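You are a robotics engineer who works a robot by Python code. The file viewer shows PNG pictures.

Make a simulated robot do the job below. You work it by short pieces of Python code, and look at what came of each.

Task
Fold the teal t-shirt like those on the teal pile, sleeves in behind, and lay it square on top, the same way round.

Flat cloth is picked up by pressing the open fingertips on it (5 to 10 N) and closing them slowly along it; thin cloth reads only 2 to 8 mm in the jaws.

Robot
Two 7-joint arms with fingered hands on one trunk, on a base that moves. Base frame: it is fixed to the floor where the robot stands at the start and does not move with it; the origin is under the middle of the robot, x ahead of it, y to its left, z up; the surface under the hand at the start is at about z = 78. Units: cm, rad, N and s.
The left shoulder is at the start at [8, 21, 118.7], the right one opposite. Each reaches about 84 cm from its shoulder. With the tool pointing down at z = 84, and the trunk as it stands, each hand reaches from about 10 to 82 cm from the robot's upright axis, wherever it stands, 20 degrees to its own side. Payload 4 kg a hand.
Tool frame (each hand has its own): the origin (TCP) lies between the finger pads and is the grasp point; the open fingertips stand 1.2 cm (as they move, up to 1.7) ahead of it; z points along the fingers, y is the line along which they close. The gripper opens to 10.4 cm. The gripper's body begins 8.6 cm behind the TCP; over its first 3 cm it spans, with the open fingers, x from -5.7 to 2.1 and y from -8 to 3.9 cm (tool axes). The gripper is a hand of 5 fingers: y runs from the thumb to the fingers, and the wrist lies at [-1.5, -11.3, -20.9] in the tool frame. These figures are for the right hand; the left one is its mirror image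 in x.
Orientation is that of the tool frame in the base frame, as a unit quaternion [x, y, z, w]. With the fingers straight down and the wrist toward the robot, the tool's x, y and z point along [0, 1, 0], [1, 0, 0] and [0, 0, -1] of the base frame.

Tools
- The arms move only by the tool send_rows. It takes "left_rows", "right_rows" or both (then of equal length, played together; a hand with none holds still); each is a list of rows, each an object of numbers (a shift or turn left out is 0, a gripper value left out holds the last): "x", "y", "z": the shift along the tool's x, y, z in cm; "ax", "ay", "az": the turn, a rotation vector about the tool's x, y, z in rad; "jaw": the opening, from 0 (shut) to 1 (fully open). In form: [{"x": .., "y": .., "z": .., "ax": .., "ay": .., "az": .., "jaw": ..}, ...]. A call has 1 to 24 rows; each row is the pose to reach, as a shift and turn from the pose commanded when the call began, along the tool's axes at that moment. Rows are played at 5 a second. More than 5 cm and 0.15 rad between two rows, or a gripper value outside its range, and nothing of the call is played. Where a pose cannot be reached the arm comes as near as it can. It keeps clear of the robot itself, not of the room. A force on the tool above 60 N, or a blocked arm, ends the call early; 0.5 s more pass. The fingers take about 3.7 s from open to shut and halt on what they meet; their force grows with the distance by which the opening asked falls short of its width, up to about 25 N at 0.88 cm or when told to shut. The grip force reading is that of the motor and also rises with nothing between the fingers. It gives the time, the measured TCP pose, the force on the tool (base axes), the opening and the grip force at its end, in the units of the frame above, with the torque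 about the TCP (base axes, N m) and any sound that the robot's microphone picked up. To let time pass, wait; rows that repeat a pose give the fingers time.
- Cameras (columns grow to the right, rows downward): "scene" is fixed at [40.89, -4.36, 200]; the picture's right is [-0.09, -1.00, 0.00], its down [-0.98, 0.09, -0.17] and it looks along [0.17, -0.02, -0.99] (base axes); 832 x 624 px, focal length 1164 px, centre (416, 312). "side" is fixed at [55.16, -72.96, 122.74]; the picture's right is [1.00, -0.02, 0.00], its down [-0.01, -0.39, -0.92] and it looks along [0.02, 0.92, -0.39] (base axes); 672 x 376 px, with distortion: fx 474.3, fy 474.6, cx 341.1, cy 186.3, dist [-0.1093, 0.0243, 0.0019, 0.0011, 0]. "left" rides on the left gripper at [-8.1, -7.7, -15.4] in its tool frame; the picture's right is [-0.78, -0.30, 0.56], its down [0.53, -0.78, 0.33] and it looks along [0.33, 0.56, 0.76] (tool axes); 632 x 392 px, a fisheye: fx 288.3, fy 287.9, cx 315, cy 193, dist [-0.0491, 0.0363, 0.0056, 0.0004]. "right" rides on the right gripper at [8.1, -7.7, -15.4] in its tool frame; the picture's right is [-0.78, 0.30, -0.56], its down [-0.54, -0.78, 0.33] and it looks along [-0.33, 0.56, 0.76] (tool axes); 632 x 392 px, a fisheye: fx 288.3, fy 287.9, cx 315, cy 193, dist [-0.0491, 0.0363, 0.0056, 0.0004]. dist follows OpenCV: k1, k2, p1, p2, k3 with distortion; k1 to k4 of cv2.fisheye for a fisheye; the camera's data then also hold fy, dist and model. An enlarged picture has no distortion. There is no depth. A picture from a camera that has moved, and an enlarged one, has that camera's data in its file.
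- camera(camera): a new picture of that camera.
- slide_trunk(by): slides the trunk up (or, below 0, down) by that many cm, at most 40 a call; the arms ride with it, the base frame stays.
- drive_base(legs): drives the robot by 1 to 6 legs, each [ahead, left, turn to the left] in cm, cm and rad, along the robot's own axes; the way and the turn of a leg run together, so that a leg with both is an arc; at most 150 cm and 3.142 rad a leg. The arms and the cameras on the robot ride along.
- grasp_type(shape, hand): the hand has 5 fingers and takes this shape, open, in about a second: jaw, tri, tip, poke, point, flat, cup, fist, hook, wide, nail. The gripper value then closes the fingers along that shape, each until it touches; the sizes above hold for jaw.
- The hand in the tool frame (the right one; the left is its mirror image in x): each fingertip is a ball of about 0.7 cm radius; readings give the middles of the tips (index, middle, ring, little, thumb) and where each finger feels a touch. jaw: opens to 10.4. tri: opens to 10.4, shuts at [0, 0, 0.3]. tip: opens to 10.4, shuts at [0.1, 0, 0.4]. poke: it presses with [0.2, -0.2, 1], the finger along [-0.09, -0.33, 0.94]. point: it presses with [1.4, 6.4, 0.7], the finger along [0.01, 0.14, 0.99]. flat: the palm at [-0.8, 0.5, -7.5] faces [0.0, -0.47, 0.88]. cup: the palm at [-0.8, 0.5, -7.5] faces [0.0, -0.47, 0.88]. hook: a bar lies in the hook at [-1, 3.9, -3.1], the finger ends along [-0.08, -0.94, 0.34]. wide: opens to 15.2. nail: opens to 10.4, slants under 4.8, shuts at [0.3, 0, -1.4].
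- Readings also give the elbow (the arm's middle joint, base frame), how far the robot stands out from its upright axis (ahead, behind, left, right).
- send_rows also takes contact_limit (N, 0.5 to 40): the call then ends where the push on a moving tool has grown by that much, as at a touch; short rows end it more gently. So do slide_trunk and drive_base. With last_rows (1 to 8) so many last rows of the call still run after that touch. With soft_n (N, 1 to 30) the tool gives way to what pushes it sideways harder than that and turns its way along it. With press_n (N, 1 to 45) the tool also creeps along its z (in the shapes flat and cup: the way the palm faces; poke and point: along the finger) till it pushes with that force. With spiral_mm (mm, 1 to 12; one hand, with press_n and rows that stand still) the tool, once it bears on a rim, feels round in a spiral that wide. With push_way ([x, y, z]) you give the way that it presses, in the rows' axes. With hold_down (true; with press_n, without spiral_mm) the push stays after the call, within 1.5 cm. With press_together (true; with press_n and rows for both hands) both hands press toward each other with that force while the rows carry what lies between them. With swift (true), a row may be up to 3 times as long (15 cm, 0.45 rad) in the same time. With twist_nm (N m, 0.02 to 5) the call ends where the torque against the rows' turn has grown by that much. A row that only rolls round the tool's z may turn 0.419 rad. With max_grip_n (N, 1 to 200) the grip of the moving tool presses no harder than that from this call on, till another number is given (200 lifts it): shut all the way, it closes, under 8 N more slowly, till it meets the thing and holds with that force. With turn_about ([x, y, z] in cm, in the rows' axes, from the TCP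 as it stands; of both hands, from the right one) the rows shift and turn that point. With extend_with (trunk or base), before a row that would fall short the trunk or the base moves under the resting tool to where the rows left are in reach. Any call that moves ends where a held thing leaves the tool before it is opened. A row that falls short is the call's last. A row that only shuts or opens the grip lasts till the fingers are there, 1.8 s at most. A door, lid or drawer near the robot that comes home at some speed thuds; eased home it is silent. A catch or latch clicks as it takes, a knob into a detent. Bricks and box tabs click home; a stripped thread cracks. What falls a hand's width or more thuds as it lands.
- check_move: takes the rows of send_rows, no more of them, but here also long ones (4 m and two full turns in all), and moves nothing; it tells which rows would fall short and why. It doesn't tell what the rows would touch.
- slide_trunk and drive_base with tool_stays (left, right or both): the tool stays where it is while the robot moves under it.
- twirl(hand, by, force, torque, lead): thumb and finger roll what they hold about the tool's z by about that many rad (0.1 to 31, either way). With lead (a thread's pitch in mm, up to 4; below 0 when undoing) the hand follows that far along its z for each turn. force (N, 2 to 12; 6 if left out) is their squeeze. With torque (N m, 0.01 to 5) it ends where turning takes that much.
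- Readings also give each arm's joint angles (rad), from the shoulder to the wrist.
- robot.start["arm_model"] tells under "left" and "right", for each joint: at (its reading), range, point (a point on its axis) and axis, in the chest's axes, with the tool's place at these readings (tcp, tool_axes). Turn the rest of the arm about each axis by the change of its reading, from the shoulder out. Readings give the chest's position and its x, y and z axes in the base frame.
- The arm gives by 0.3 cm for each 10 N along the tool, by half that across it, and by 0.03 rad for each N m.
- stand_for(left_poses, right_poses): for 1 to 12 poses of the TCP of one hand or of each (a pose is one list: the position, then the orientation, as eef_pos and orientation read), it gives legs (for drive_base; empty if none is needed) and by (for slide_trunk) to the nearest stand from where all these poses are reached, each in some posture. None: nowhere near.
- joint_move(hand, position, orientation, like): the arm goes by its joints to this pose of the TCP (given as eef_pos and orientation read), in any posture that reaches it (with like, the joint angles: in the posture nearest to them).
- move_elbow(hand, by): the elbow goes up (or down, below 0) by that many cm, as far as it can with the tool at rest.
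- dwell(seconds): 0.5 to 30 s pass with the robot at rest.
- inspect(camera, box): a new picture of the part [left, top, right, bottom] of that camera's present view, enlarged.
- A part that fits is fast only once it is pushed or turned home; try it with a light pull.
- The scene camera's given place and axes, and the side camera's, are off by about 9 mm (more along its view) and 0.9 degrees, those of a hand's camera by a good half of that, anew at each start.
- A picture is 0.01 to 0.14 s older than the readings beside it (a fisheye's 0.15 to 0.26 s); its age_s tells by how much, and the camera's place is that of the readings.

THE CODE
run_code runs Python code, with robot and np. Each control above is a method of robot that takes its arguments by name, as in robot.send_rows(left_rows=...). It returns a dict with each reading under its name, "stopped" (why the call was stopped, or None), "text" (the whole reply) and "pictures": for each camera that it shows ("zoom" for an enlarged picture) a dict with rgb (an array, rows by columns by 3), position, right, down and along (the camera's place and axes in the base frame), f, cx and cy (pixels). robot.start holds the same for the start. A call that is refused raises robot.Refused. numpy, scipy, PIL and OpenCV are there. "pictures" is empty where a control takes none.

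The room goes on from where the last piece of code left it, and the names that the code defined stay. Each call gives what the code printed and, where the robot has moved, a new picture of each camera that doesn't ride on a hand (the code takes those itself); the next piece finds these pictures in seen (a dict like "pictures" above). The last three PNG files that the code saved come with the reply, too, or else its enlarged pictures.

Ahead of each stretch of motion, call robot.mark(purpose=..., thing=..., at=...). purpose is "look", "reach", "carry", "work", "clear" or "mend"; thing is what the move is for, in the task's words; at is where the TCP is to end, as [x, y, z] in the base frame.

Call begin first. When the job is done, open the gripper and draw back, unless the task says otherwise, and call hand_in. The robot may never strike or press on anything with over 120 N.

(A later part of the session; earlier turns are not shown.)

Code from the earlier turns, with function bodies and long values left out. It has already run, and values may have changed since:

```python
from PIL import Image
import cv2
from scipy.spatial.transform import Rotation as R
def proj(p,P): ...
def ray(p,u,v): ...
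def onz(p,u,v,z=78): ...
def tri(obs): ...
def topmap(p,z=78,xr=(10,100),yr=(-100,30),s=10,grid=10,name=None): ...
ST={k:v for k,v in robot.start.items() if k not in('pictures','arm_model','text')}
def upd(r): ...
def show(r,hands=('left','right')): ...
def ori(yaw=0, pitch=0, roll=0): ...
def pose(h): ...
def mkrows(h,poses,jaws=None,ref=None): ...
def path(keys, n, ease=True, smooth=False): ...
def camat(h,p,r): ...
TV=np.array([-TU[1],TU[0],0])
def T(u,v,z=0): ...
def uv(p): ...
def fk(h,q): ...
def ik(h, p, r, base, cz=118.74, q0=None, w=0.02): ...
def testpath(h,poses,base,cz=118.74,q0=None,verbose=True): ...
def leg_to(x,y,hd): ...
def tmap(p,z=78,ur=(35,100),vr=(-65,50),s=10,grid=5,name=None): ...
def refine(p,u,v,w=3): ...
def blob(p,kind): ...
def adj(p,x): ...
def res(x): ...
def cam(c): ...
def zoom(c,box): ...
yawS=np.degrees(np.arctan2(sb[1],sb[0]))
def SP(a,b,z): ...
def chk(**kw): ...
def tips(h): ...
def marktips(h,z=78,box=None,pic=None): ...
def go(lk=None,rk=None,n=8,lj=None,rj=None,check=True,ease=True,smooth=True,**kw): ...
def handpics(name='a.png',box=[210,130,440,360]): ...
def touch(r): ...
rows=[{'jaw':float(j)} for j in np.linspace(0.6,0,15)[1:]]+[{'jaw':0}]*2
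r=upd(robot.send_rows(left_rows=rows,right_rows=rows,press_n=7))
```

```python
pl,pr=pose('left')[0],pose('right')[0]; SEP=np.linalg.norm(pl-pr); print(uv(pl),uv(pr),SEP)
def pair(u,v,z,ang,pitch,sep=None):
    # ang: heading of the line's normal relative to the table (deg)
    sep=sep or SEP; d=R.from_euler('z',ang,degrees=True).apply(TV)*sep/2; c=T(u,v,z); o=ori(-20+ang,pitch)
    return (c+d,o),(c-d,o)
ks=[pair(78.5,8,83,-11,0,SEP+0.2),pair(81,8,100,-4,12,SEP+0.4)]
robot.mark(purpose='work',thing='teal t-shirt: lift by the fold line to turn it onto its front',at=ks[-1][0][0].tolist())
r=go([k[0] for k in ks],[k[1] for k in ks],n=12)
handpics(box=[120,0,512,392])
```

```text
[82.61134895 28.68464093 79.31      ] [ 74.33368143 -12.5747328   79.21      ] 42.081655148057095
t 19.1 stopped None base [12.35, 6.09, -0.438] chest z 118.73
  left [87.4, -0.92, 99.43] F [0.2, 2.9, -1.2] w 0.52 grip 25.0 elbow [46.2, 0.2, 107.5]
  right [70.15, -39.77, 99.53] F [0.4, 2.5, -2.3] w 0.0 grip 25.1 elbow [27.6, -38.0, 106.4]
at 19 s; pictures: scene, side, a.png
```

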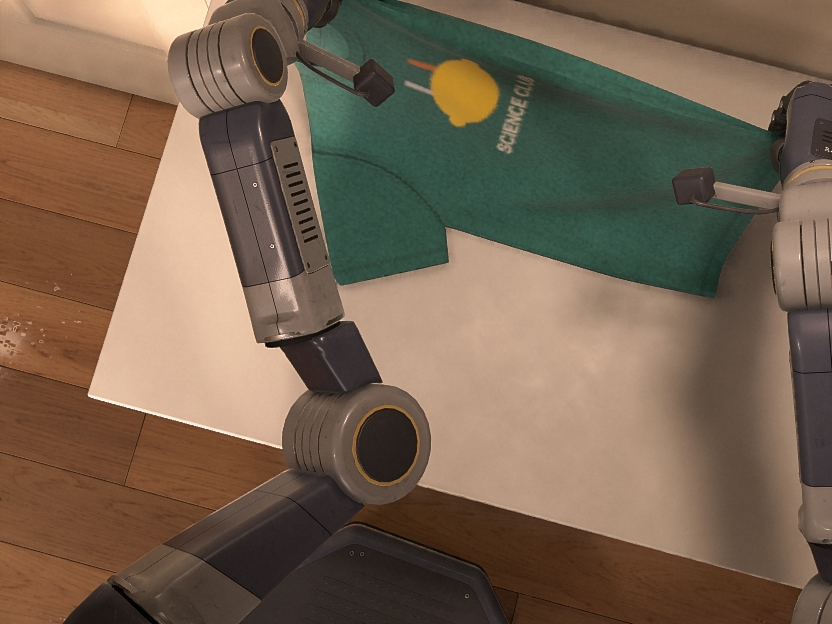

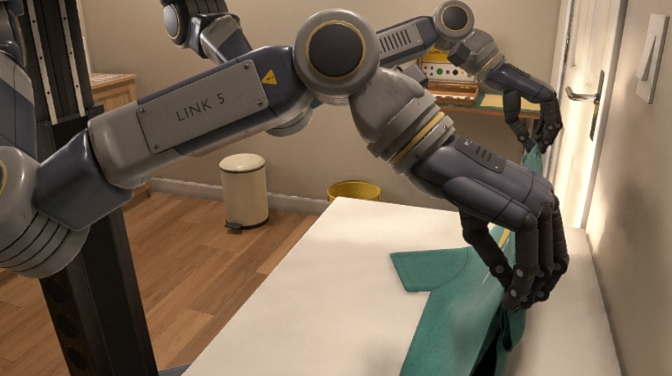

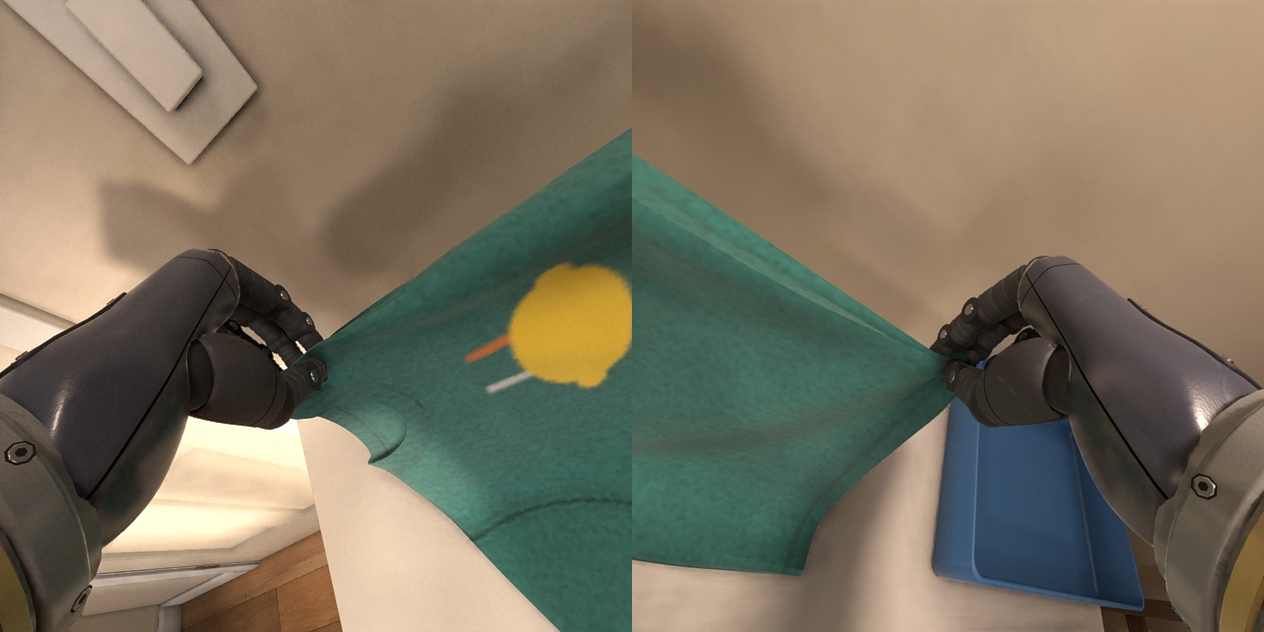

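```python
print(r['text'][:900])
Image.fromarray(zoom('side',[420,250,600,376])['rgb']).save('a.png')
Image.fromarray(zoom('scene',[640,40,832,320])['rgb']).save('b.png')
Image.fromarray(np.vstack([cam('left')['rgb'],cam('right')['rgb']])).save('c.png')
```

```text
t: 19.1
left_eef_pos: [87.4, -0.92, 99.43]
left_orientation: [0.836, 0.54, 0.057, 0.084]
left_wrist_force: [0.2, 2.9, -1.2]
left_torque: [-0.52, -0.08, -0.51]
left_gripper_width: 0.52
left_finger_force: 25.0
left_shape: jaw
left_fingertips: [[-0.63, 1.21, 0.37], [1.11, 1.03, 0.4], [2.68, 0.58, 0.01], [4.31, 0.74, -1.19], [-0.18, -0.45, 0.15]]
left_joint angles: [-0.382, 1.22, 1.038, 1.183, -0.543, -1.175, -0.625]
left_elbow: [46.2, 0.2, 107.5]
right_eef_pos: [70.15, -39.77, 99.53]
right_orientation: [0.836, 0.54, 0.054, 0.085]
right_wrist_force: [0.4, 2.5, -2.3]
right_torque: [-0.35, -0.18, -0.12]
right_gripper_width: 0.0
right_finger_force: 25.1
right_shape: jaw
right_fingertips: [[0.88, 0.65, 0.44], [-1.22, 0.95, 0.52], [-2.72, -0.02, 0.16], [-4.37, 0.26, -1.23], [-0.27, 0.13, -0.03]]
right_joint angles: [0.412, 1.189, -0.946, 1.159, 0.534, -1.166, 0.501]
right_elbow: [27.6, -38.0, 106
at 20 s; pictures: a.png, b.png, c.png
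```

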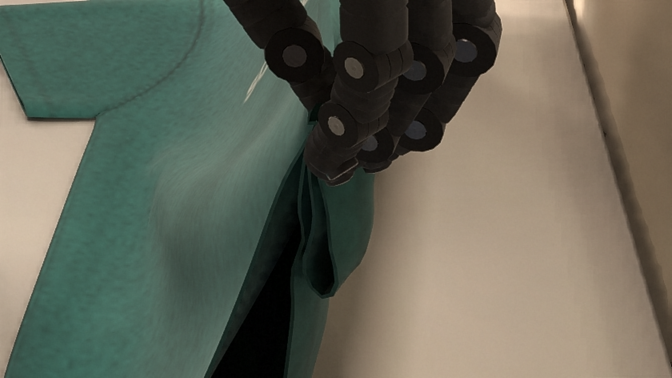

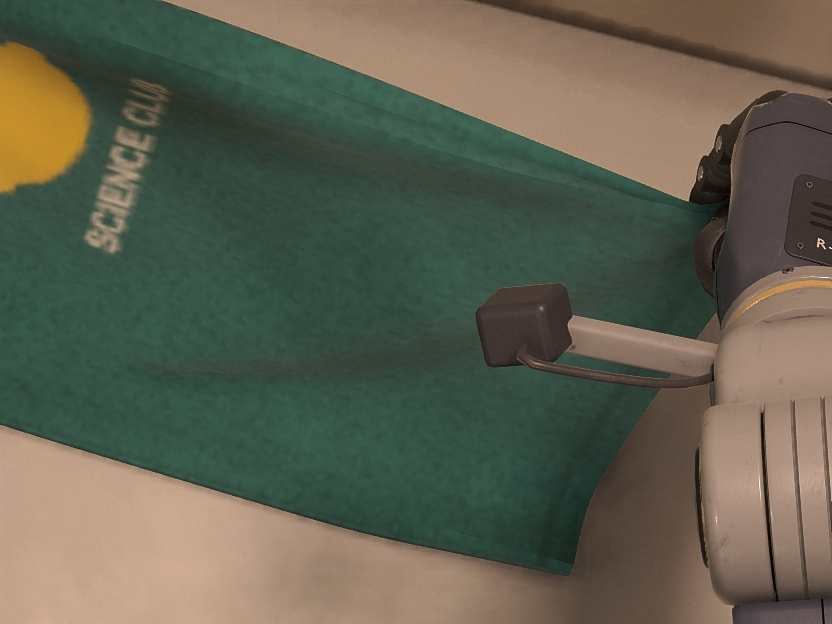

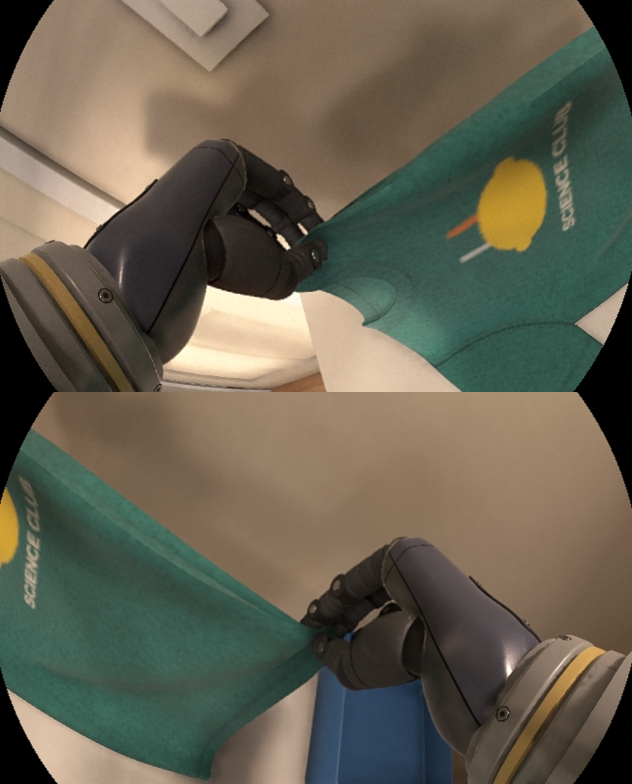

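```python
S2=SEP+0.2
ks=[pair(84,8,110,-1,22,S2),pair(88,8,118,0,28,S2)]
robot.mark(purpose='work',thing='teal t-shirt: lift by the fold line to turn it onto its front',at=ks[-1][0][0].tolist())
r=go([k[0] for k in ks],[k[1] for k in ks],n=11)
Image.fromarray(np.vstack([cam('left')['rgb'],cam('right')['rgb']])).save('c.png')
ks=[pair(81,8,113,0,28,S2),pair(66,8,97,0,28,S2),pair(53,8,84,0,26,S2),pair(49.5,8,80.6,0,25,S2)]
lp=path([pose('left')]+[k[0] for k in ks],24,smooth=True); rp=path([pose('right')]+[k[1] for k in ks],24,smooth=True)
chk(left_rows=mkrows('left',lp),right_rows=mkrows('right',rp))
```

```text
t 22.6 stopped None base [12.35, 6.09, -0.438] chest z 118.79
  left [92.74, -2.66, 118.02] F [1.2, 0.8, -2.0] w 0.5 grip 25.1 elbow [49.3, 0.3, 115.4]
  right [78.27, -42.42, 118.06] F [-0.3, 1.1, -1.9] w 0.0 grip 25.0 elbow [32.6, -36.9, 116.4]
every row is in reach
left fingertips at the last pose, as now bent (base frame): [[57.5, 9.6, 80.8], [57.8, 11.3, 80.7], [57.8, 13.0, 80.9], [58.0, 14.6, 82.0], [56.0, 10.5, 80.4]]
right fingertips at the last pose, as now bent (base frame): [[43.1, -28.8, 80.4], [42.6, -30.9, 80.5], [41.2, -31.9, 80.5], [40.3, -33.3, 81.8], [41.9, -29.7, 80.6]]
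at 23 s; pictures: scene, side, c.png
```

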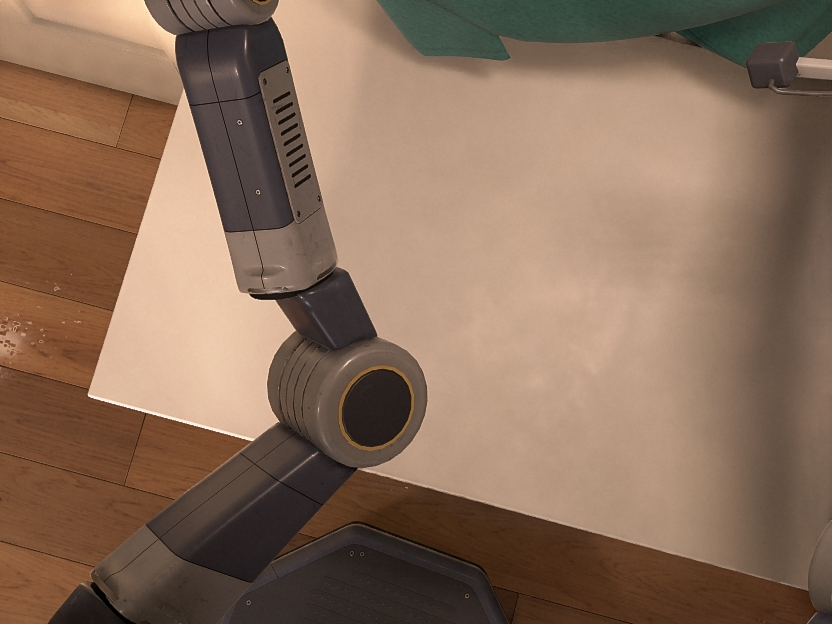

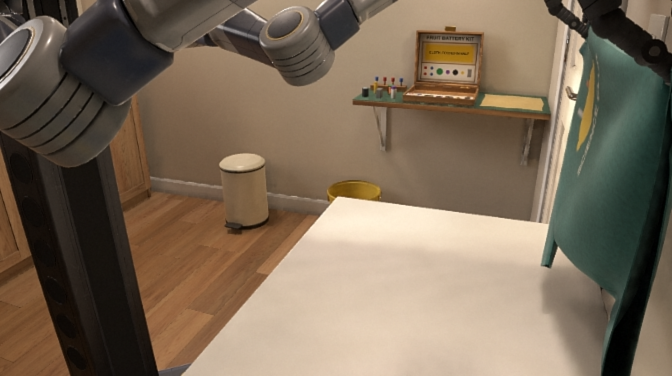

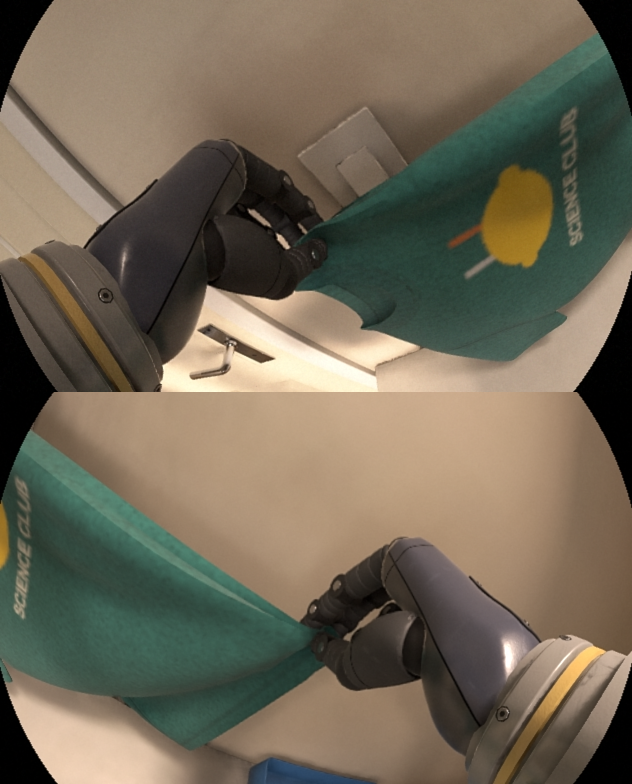

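```python
print(ST['t'],uv(pose('left')[0]),uv(pose('right')[0]))
Sx,Dx,Lx,Rx=cam('scene'),cam('side'),cam('left'),cam('right')
for o in ([(Sx,423,56),(Dx,543,265),(Lx,513,361)],[(Sx,510,60),(Dx,551,268),(Lx,568,318)],[(Sx,752,66),(Rx,190,357)]):
    X,e=tri(o); print(uv(X).round(1),e)
Image.fromarray(zoom('side',[470,150,672,376])['rgb']).save('a.png')
```

```text
22.6 [ 88.05686723  29.21936572 118.02      ] [ 88.05823591 -13.09184436 118.06      ]
[86.1 21.4 81.8] [0.05, 0.52, 0.48]
[86.1 12.3 86.8] [0.08, 0.43, 0.36]
[ 76.8  -5.9 120.1] [0.64, 0.64]
at 23 s; pictures: a.png
```

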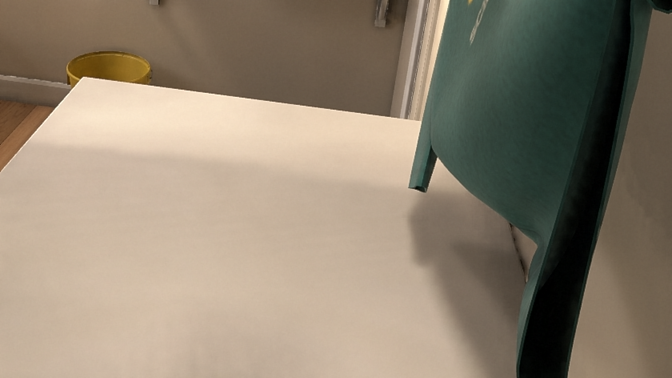

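```python
ks=[pair(86.3,8,114.3,0,28,S2),pair(81,8,110,0,28,S2),pair(66,8,96.5,0,27,S2),pair(57,8,88,0,26,S2)]
robot.mark(purpose='work',thing='teal t-shirt: lay it on its front with the first side folded in',at=pair(49.5,8,80.6,0,25,S2)[0][0].tolist())
r=go([k[0] for k in ks],[k[1] for k in ks],n=22)
Image.fromarray(np.vstack([cam('left')['rgb'],cam('right')['rgb']])).save('c.png')
```

```text
t 28.5 stopped None base [12.35, 6.09, -0.438] chest z 118.72
  left [63.49, 7.96, 88.05] F [0.9, -0.2, -0.2] w 0.5 grip 25.2 elbow [18.1, 6.3, 95.1]
  right [49.0, -31.9, 87.92] F [1.8, 0.4, -1.1] w 0.0 grip 24.8 elbow [1.9, -26.0, 91.6]
at 29 s; pictures: scene, side, c.png
```

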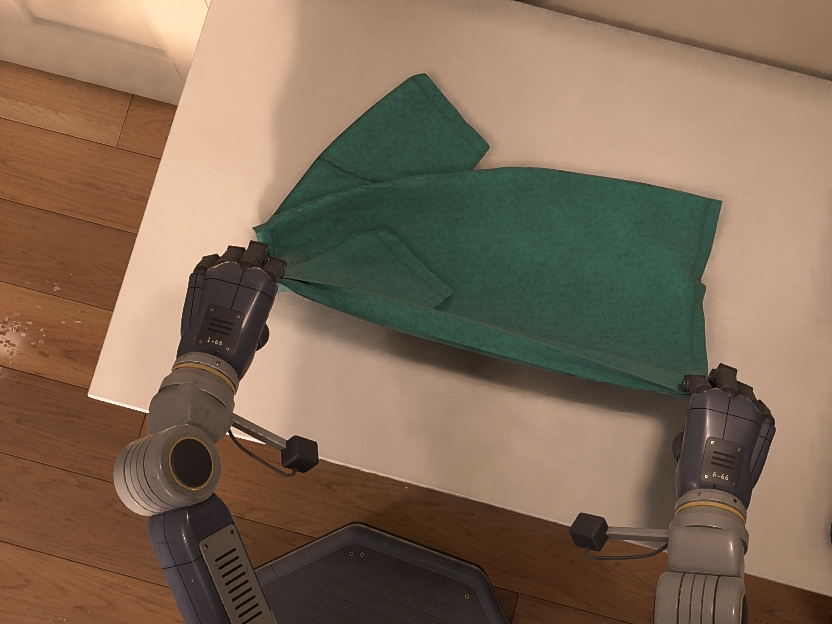

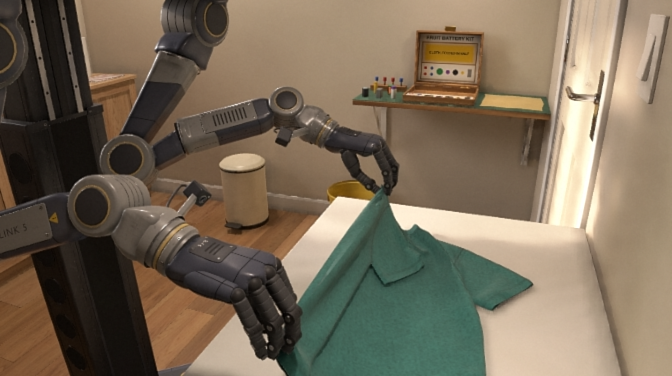

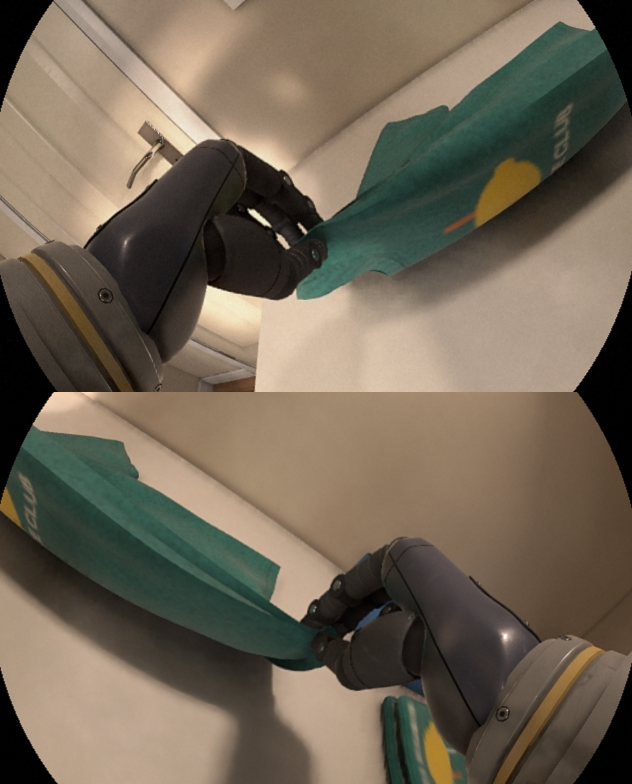

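```python
print(ST['t'],uv(pose('left')[0]),uv(pose('right')[0]))
Sx=cam('scene'); tmap(Sx,78.3,ur=(38,98),vr=(-28,48),s=15,name='a.png')
Image.fromarray(zoom('side',[330,180,560,376])['rgb']).save('b.png')
Image.fromarray(zoom('scene',[230,60,560,330])['rgb']).save('c.png')
```

```text
28.5 [56.93860415 29.19481216 88.05      ] [ 56.95538099 -13.21720758  87.92      ]
at 29 s; pictures: a.png, b.png, c.png
```

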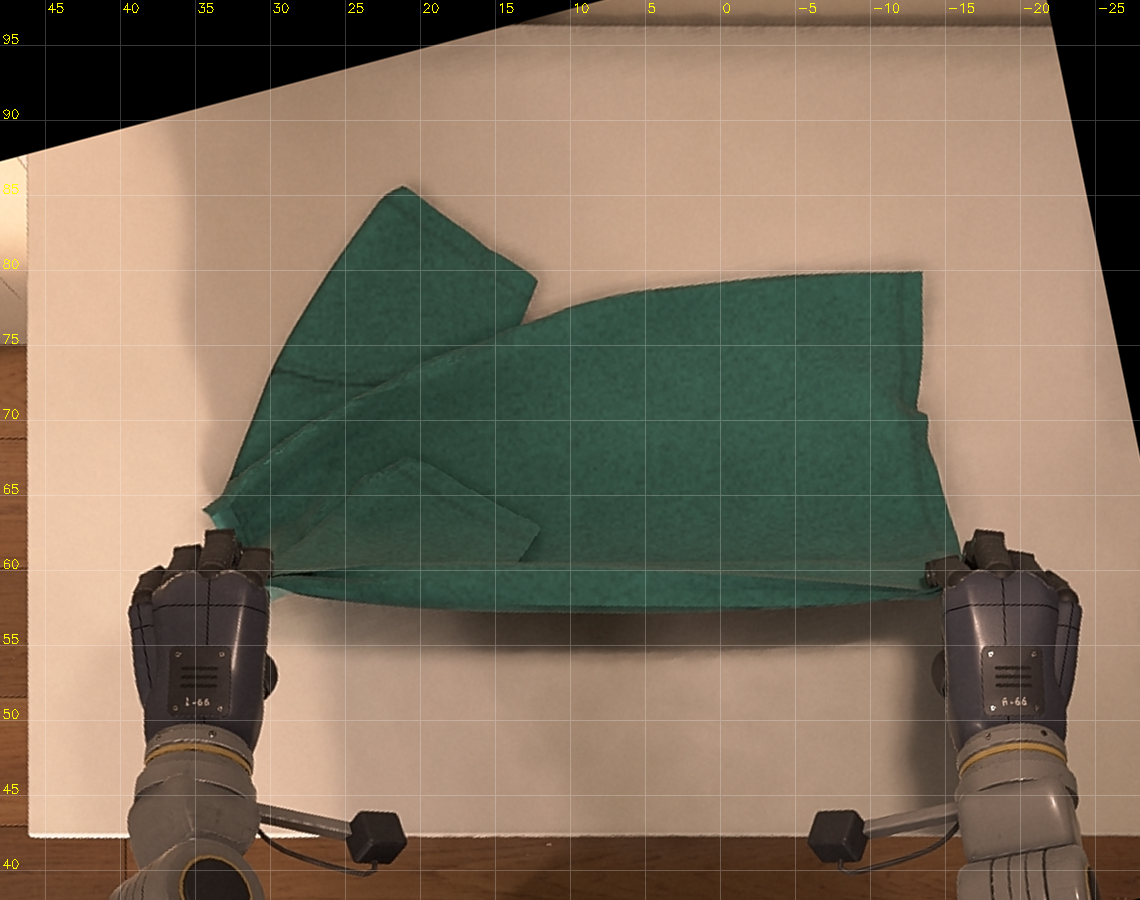

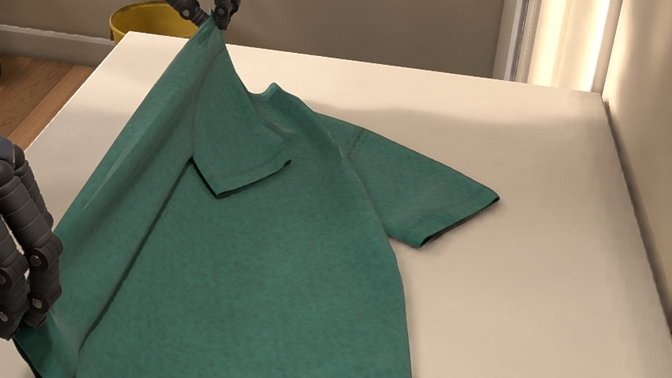

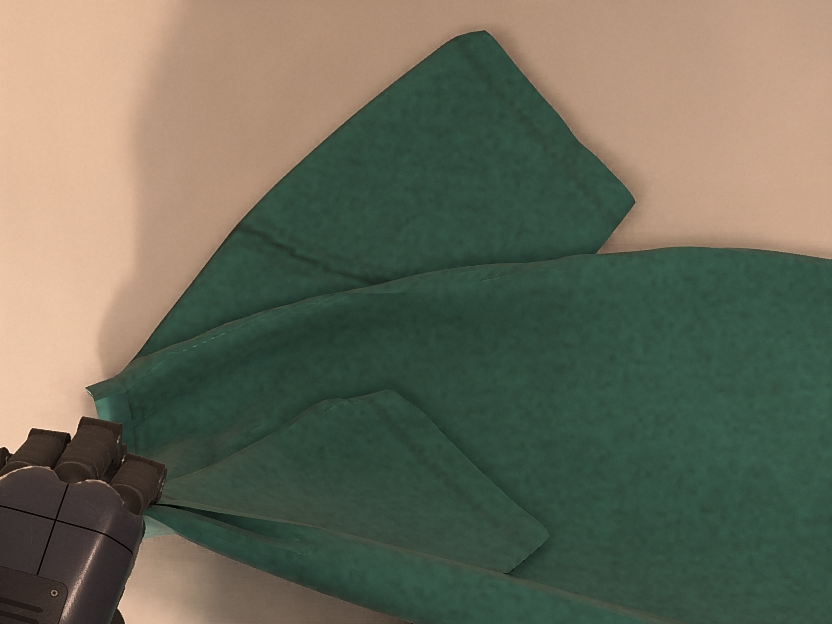

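```python
ks=[pair(52.5,8,83.2,0,26,S2),pair(49.5,8,80.9,0,25,S2),pair(47.5,8,80.2,0,25,SEP)]
r=go([k[0] for k in ks],[k[1] for k in ks],n=9)
Sx=cam('scene'); tmap(Sx,78.3,ur=(38,98),vr=(-28,48),s=15,name='a.png')
handpics('b.png',box=[160,60,470,370])
```

```text
NOT RUN: left hand would fall short: row 6, 7, 8, 9 (row 6: joint 3 at its end (1 is at the shoulder); short by 0.4 cm and 0.0 rad; another posture of the arm reaches the last pose; with extend_with the robot looks for a place from which the rows are in reach)
left fingertips at the last pose, as now bent (base frame): [[55.6, 10.0, 80.4], [55.9, 11.7, 80.3], [55.9, 13.4, 80.4], [56.1, 15.1, 81.6], [54.2, 11.0, 79.9]]
right fingertips at the last pose, as now bent (base frame): [[41.3, -27.9, 80.1], [40.8, -30.0, 80.2], [39.4, -31.1, 80.2], [38.5, -32.5, 81.4], [40.2, -28.8, 80.3]]
at 29 s; pictures: scene, side, a.png, b.png
```

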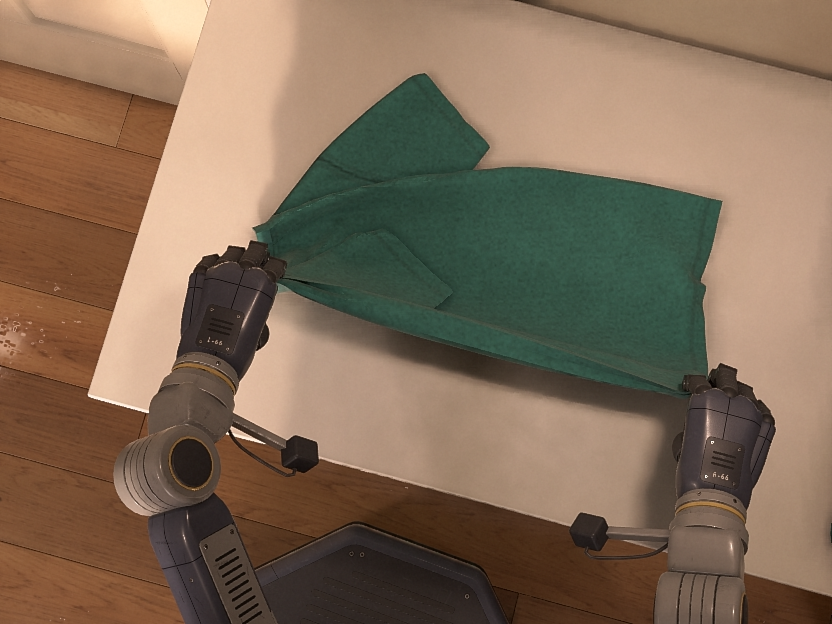

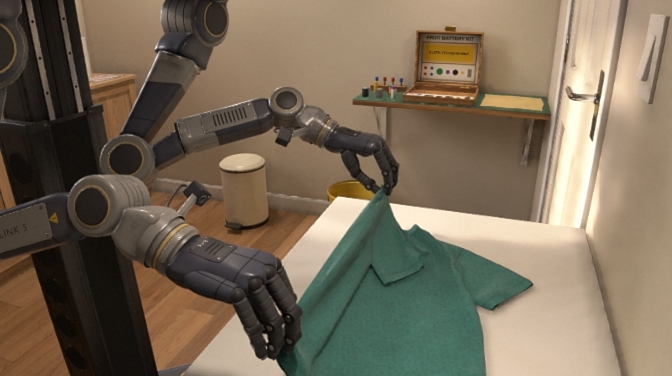

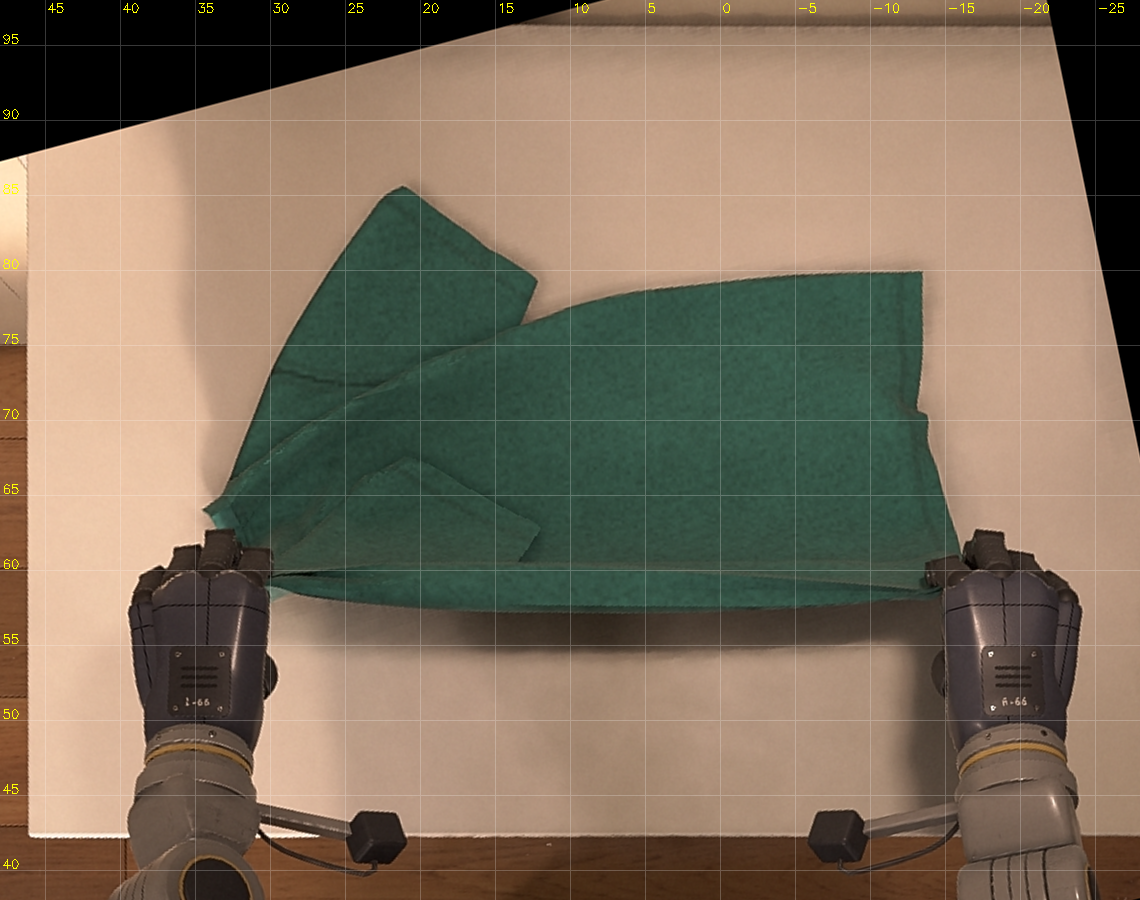

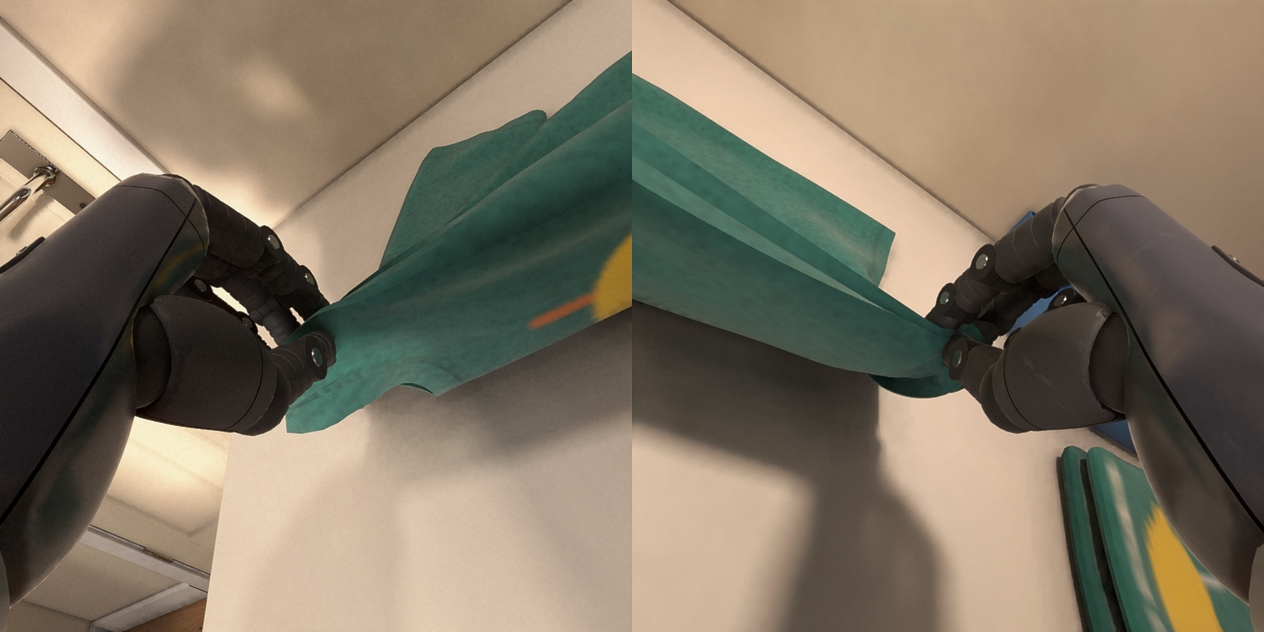

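```python
print(ST['left_joint angles'],ST['right_joint angles'])
def test(lk=None,rk=None,n=8):
    a={}
    for h,k in(('left',lk),('right',rk)):
        if k is not None: a[h+'_rows']=mkrows(h,path([pose(h)]+k,n,smooth=True))
    t=robot.check_move(**a)['text']; return [l for l in t.split('\n') if 'fingertips' not in l and not l.startswith('at ')]
for pit,yl,dv in [(25,-8,0),(25,-15,0),(15,0,0),(18,-8,0),(25,0,-3),(25,0,3)]:
    ks=[pair(52.5,8+dv*.5,83.2,0,26,S2),pair(49.5,8+dv*.8,80.9,0,25,S2),pair(47.5,8+dv,80.2,0,25,SEP)]
    lk=[(k[0][0],ori(-20+yl*f,26+(pit-26)*f)) for k,f in zip(ks,[.6,.9,1])]
    rk=[(k[1][0],ori(-20,26+(pit-26)*f)) for k,f in zip(ks,[.6,.9,1])]
    print(pit,yl,dv,test(lk,rk,9))
```

```text
[-1.639, 0.625, 2.185, 2.162, 0.257, -0.906, -0.874] [1.74, 0.417, -1.983, 2.053, 0.009, -0.812, 0.412]
25 -8 0 ['left hand would fall short: row 7, 8, 9 (row 7: joint 3 at its end (1 is at the shoulder); short by 1.3 cm and 0.017 rad; another posture of the arm reaches the last pose; with extend_with the robot looks for a place from which the rows are in reach)']
25 -15 0 ['left hand would fall short: row 8, 9 (row 8: joint 3 at its end (1 is at the shoulder); short by 1.1 cm and 0.017 rad; another posture of the arm reaches the last pose; with extend_with the robot looks for a place from which the rows are in reach)']
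15 0 0 ['every row is in reach']
18 -8 0 ['left hand would fall short: row 9 (row 9: joint 3 at its end (1 is at the shoulder); short by 0.7 cm and 0.0 rad; another posture of the arm reaches the last pose; with extend_with the robot looks for a place from which the rows are in reach)']
25 0 -3 ['left hand would fall short: row 6, 7, 8, 9 (row 6: joint 3 at its end (1 is at the shoulder); short by 0.3 cm and 0.0 rad; another posture of the arm reaches the last pose; with extend_with the robot looks for a place from which the rows are in reach)']
25 0 3 ['left hand would fall short: row 7, 8, 9 (row 7: joint 3 at its end (1 is at the shoulder); short by 1.6 cm and 0.0 rad; another posture of the arm reaches the last pose; with extend_with the robot looks for a place from which the rows are in reach)']
at 29 s; pictures: scene, side
```

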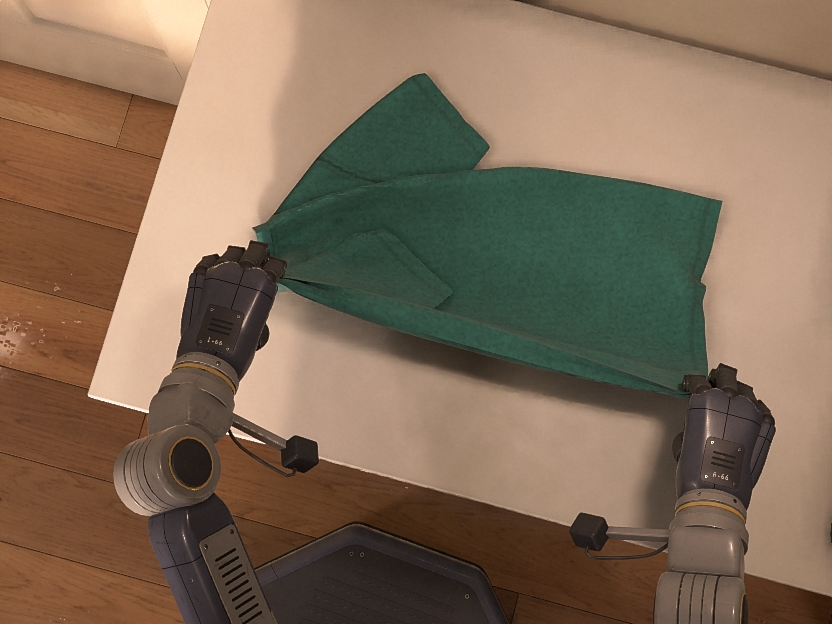

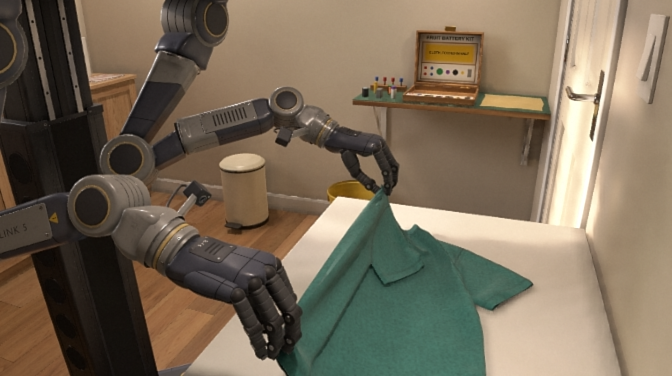

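```python
ks=[pair(52.5,8,83.2,0,19.5,S2),pair(49.5,8,80.9,0,16,S2),pair(47.7,8,80.1,0,15,SEP)]
r=go([k[0] for k in ks],[k[1] for k in ks],n=9)
Sx=cam('scene'); tmap(Sx,78.3,ur=(38,98),vr=(-28,48),s=15,name='a.png')
handpics('b.png',box=[160,60,470,370])
```

```text
t 31.0 stopped None base [12.35, 6.09, -0.438] chest z 118.72
  left [54.71, 10.94, 80.16] F [2.1, 0.2, 0.1] w 0.48 grip 25.0 elbow [17.8, -1.7, 103.0]
  right [40.33, -28.57, 80.17] F [1.5, -1.2, -0.1] w 0.0 grip 25.0 elbow [-3.4, -35.4, 100.2]
at 31 s; pictures: scene, side, a.png, b.png
```

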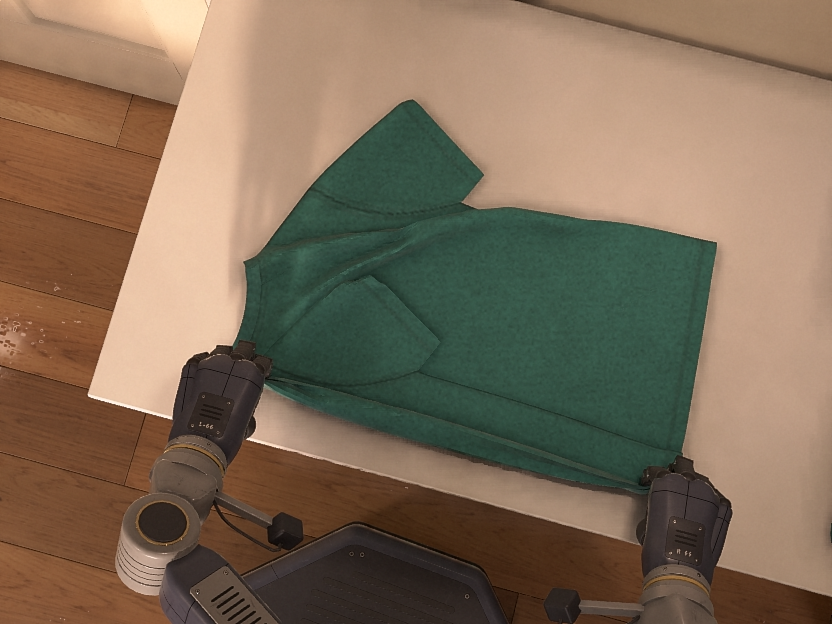

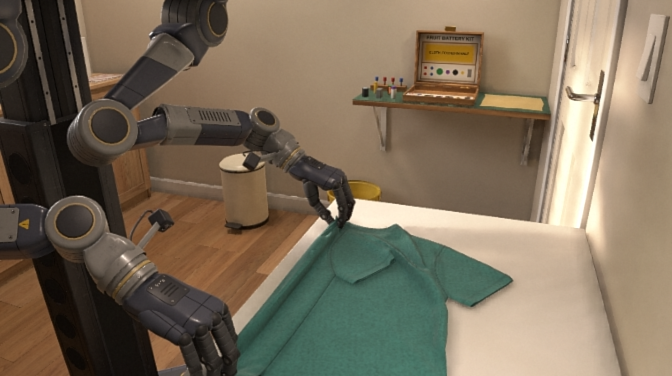

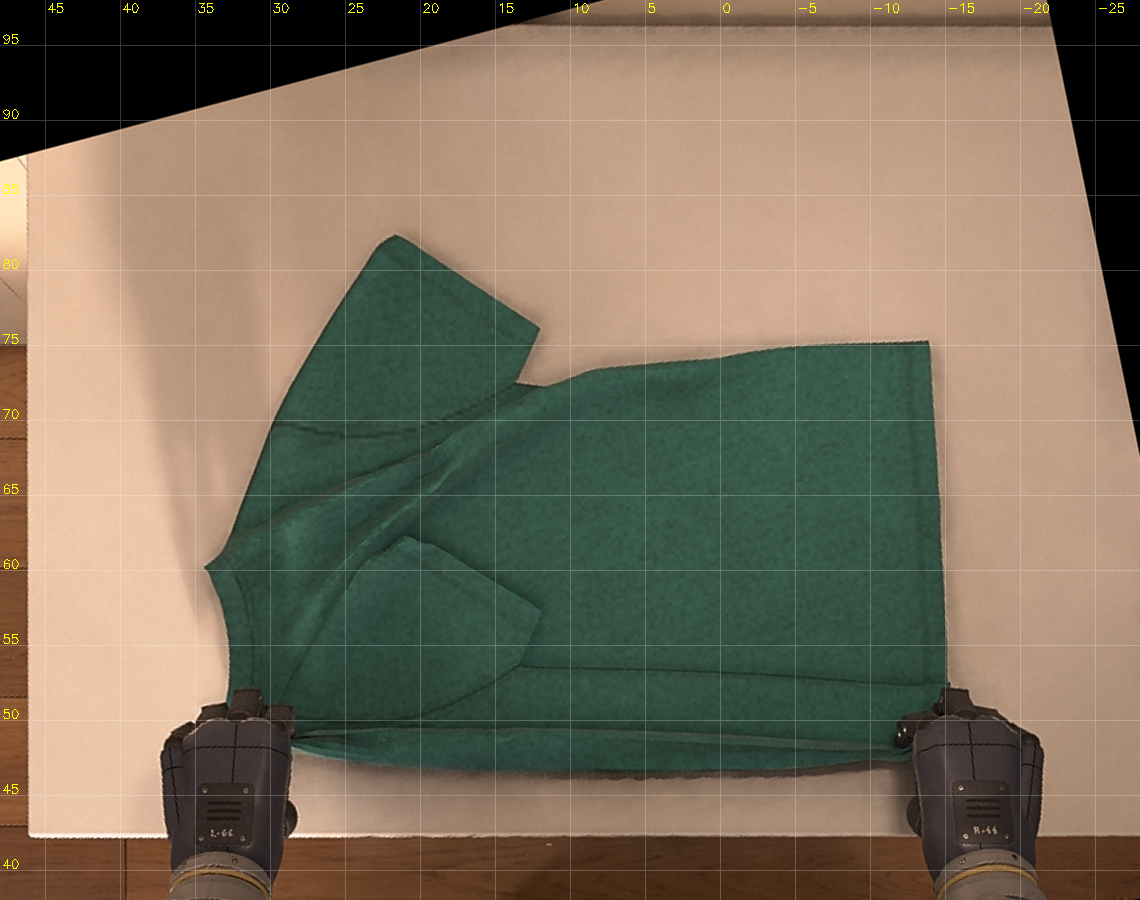

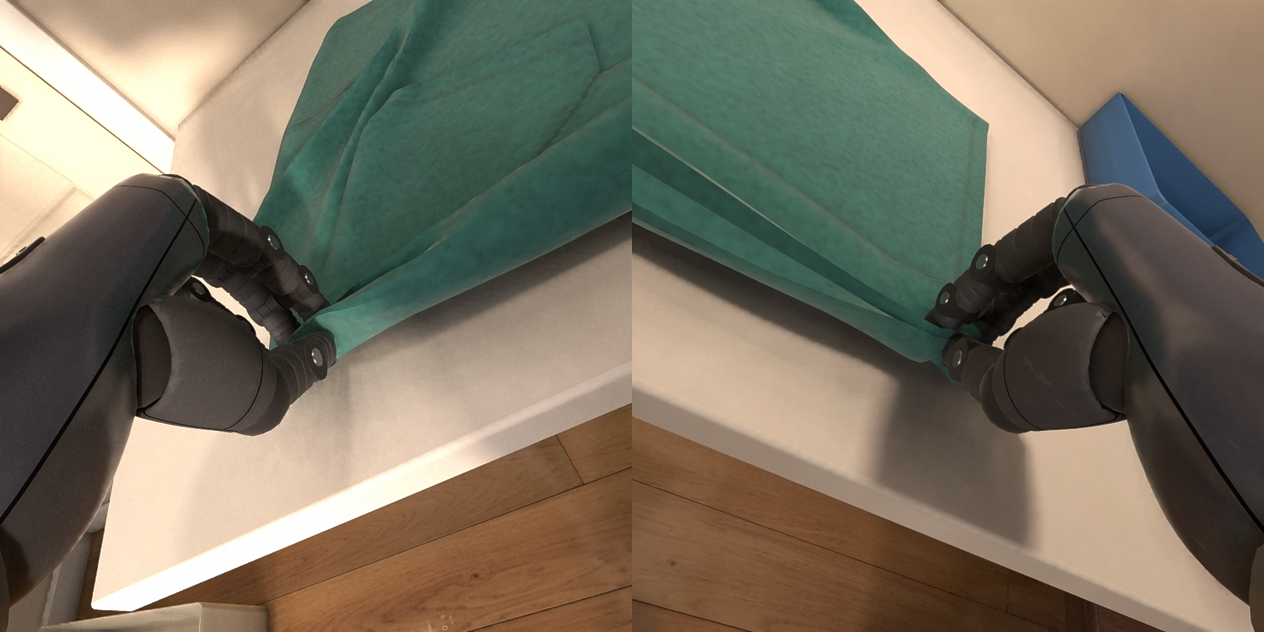

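```python
robot.mark(purpose='clear',thing='teal t-shirt, first fold',at=T(52,31,90).tolist())
pl,ol=pose('left'); pr,or_=pose('right')
def seq(p,o,steps): return [(p+T(*d),ori(-20,pt)) for d,pt in steps]
st=[((0,0,0),15),((0,0,0.1),15),((0,0,0.2),15),((0,0,0.4),14),((0,0,0.8),13),((0,0,1.6),12),((0.1,0,3),10),((0.5,0,5),8),((1.5,0,7),6),((3.5,0,9),4),((6,0,10),2)]
j=[0.1,0.17,0.24,0.31,0.38,0.45,0.5,0.5,0.5,0.5,0.5]
lr=mkrows('left',seq(pl,ol,[((d[0],0.25*d[2],d[2]),p) for d,p in st]),j); rr=mkrows('right',seq(pr,or_,[((d[0],-0.25*d[2],d[2]),p) for d,p in st]),j)
if chk(left_rows=lr,right_rows=rr):
    r=upd(robot.send_rows(left_rows=lr,right_rows=rr)); show(r)
Sx=cam('scene'); tmap(Sx,78.3,ur=(38,98),vr=(-28,48),s=15,name='a.png')
Image.fromarray(np.vstack([cam('left')['rgb'],cam('right')['rgb']])).save('c.png')
```

```text
every row is in reach
left fingertips at the last pose, as now bent (base frame): [[62.3, 10.3, 89.7], [62.6, 12.0, 89.7], [62.6, 13.8, 90.1], [63.2, 15.1, 91.3], [60.7, 11.3, 90.0]]
right fingertips at the last pose, as now bent (base frame): [[46.1, -32.3, 89.7], [45.7, -34.4, 89.7], [44.3, -35.5, 90.1], [43.9, -37.1, 91.4], [45.2, -33.2, 90.2]]
t 35.1 stopped None base [12.35, 6.09, -0.438] chest z 118.72
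  left [61.33, 11.3, 90.04] F [0.5, 1.2, -0.7] w 5.08 grip 0.1 elbow [30.0, -3.9, 102.9]
  right [45.22, -32.96, 90.08] F [0.5, 0.1, -0.2] w 5.0 grip 0.1 elbow [7.1, -45.2, 110.6]
at 35 s; pictures: scene, side, a.png, c.png
```

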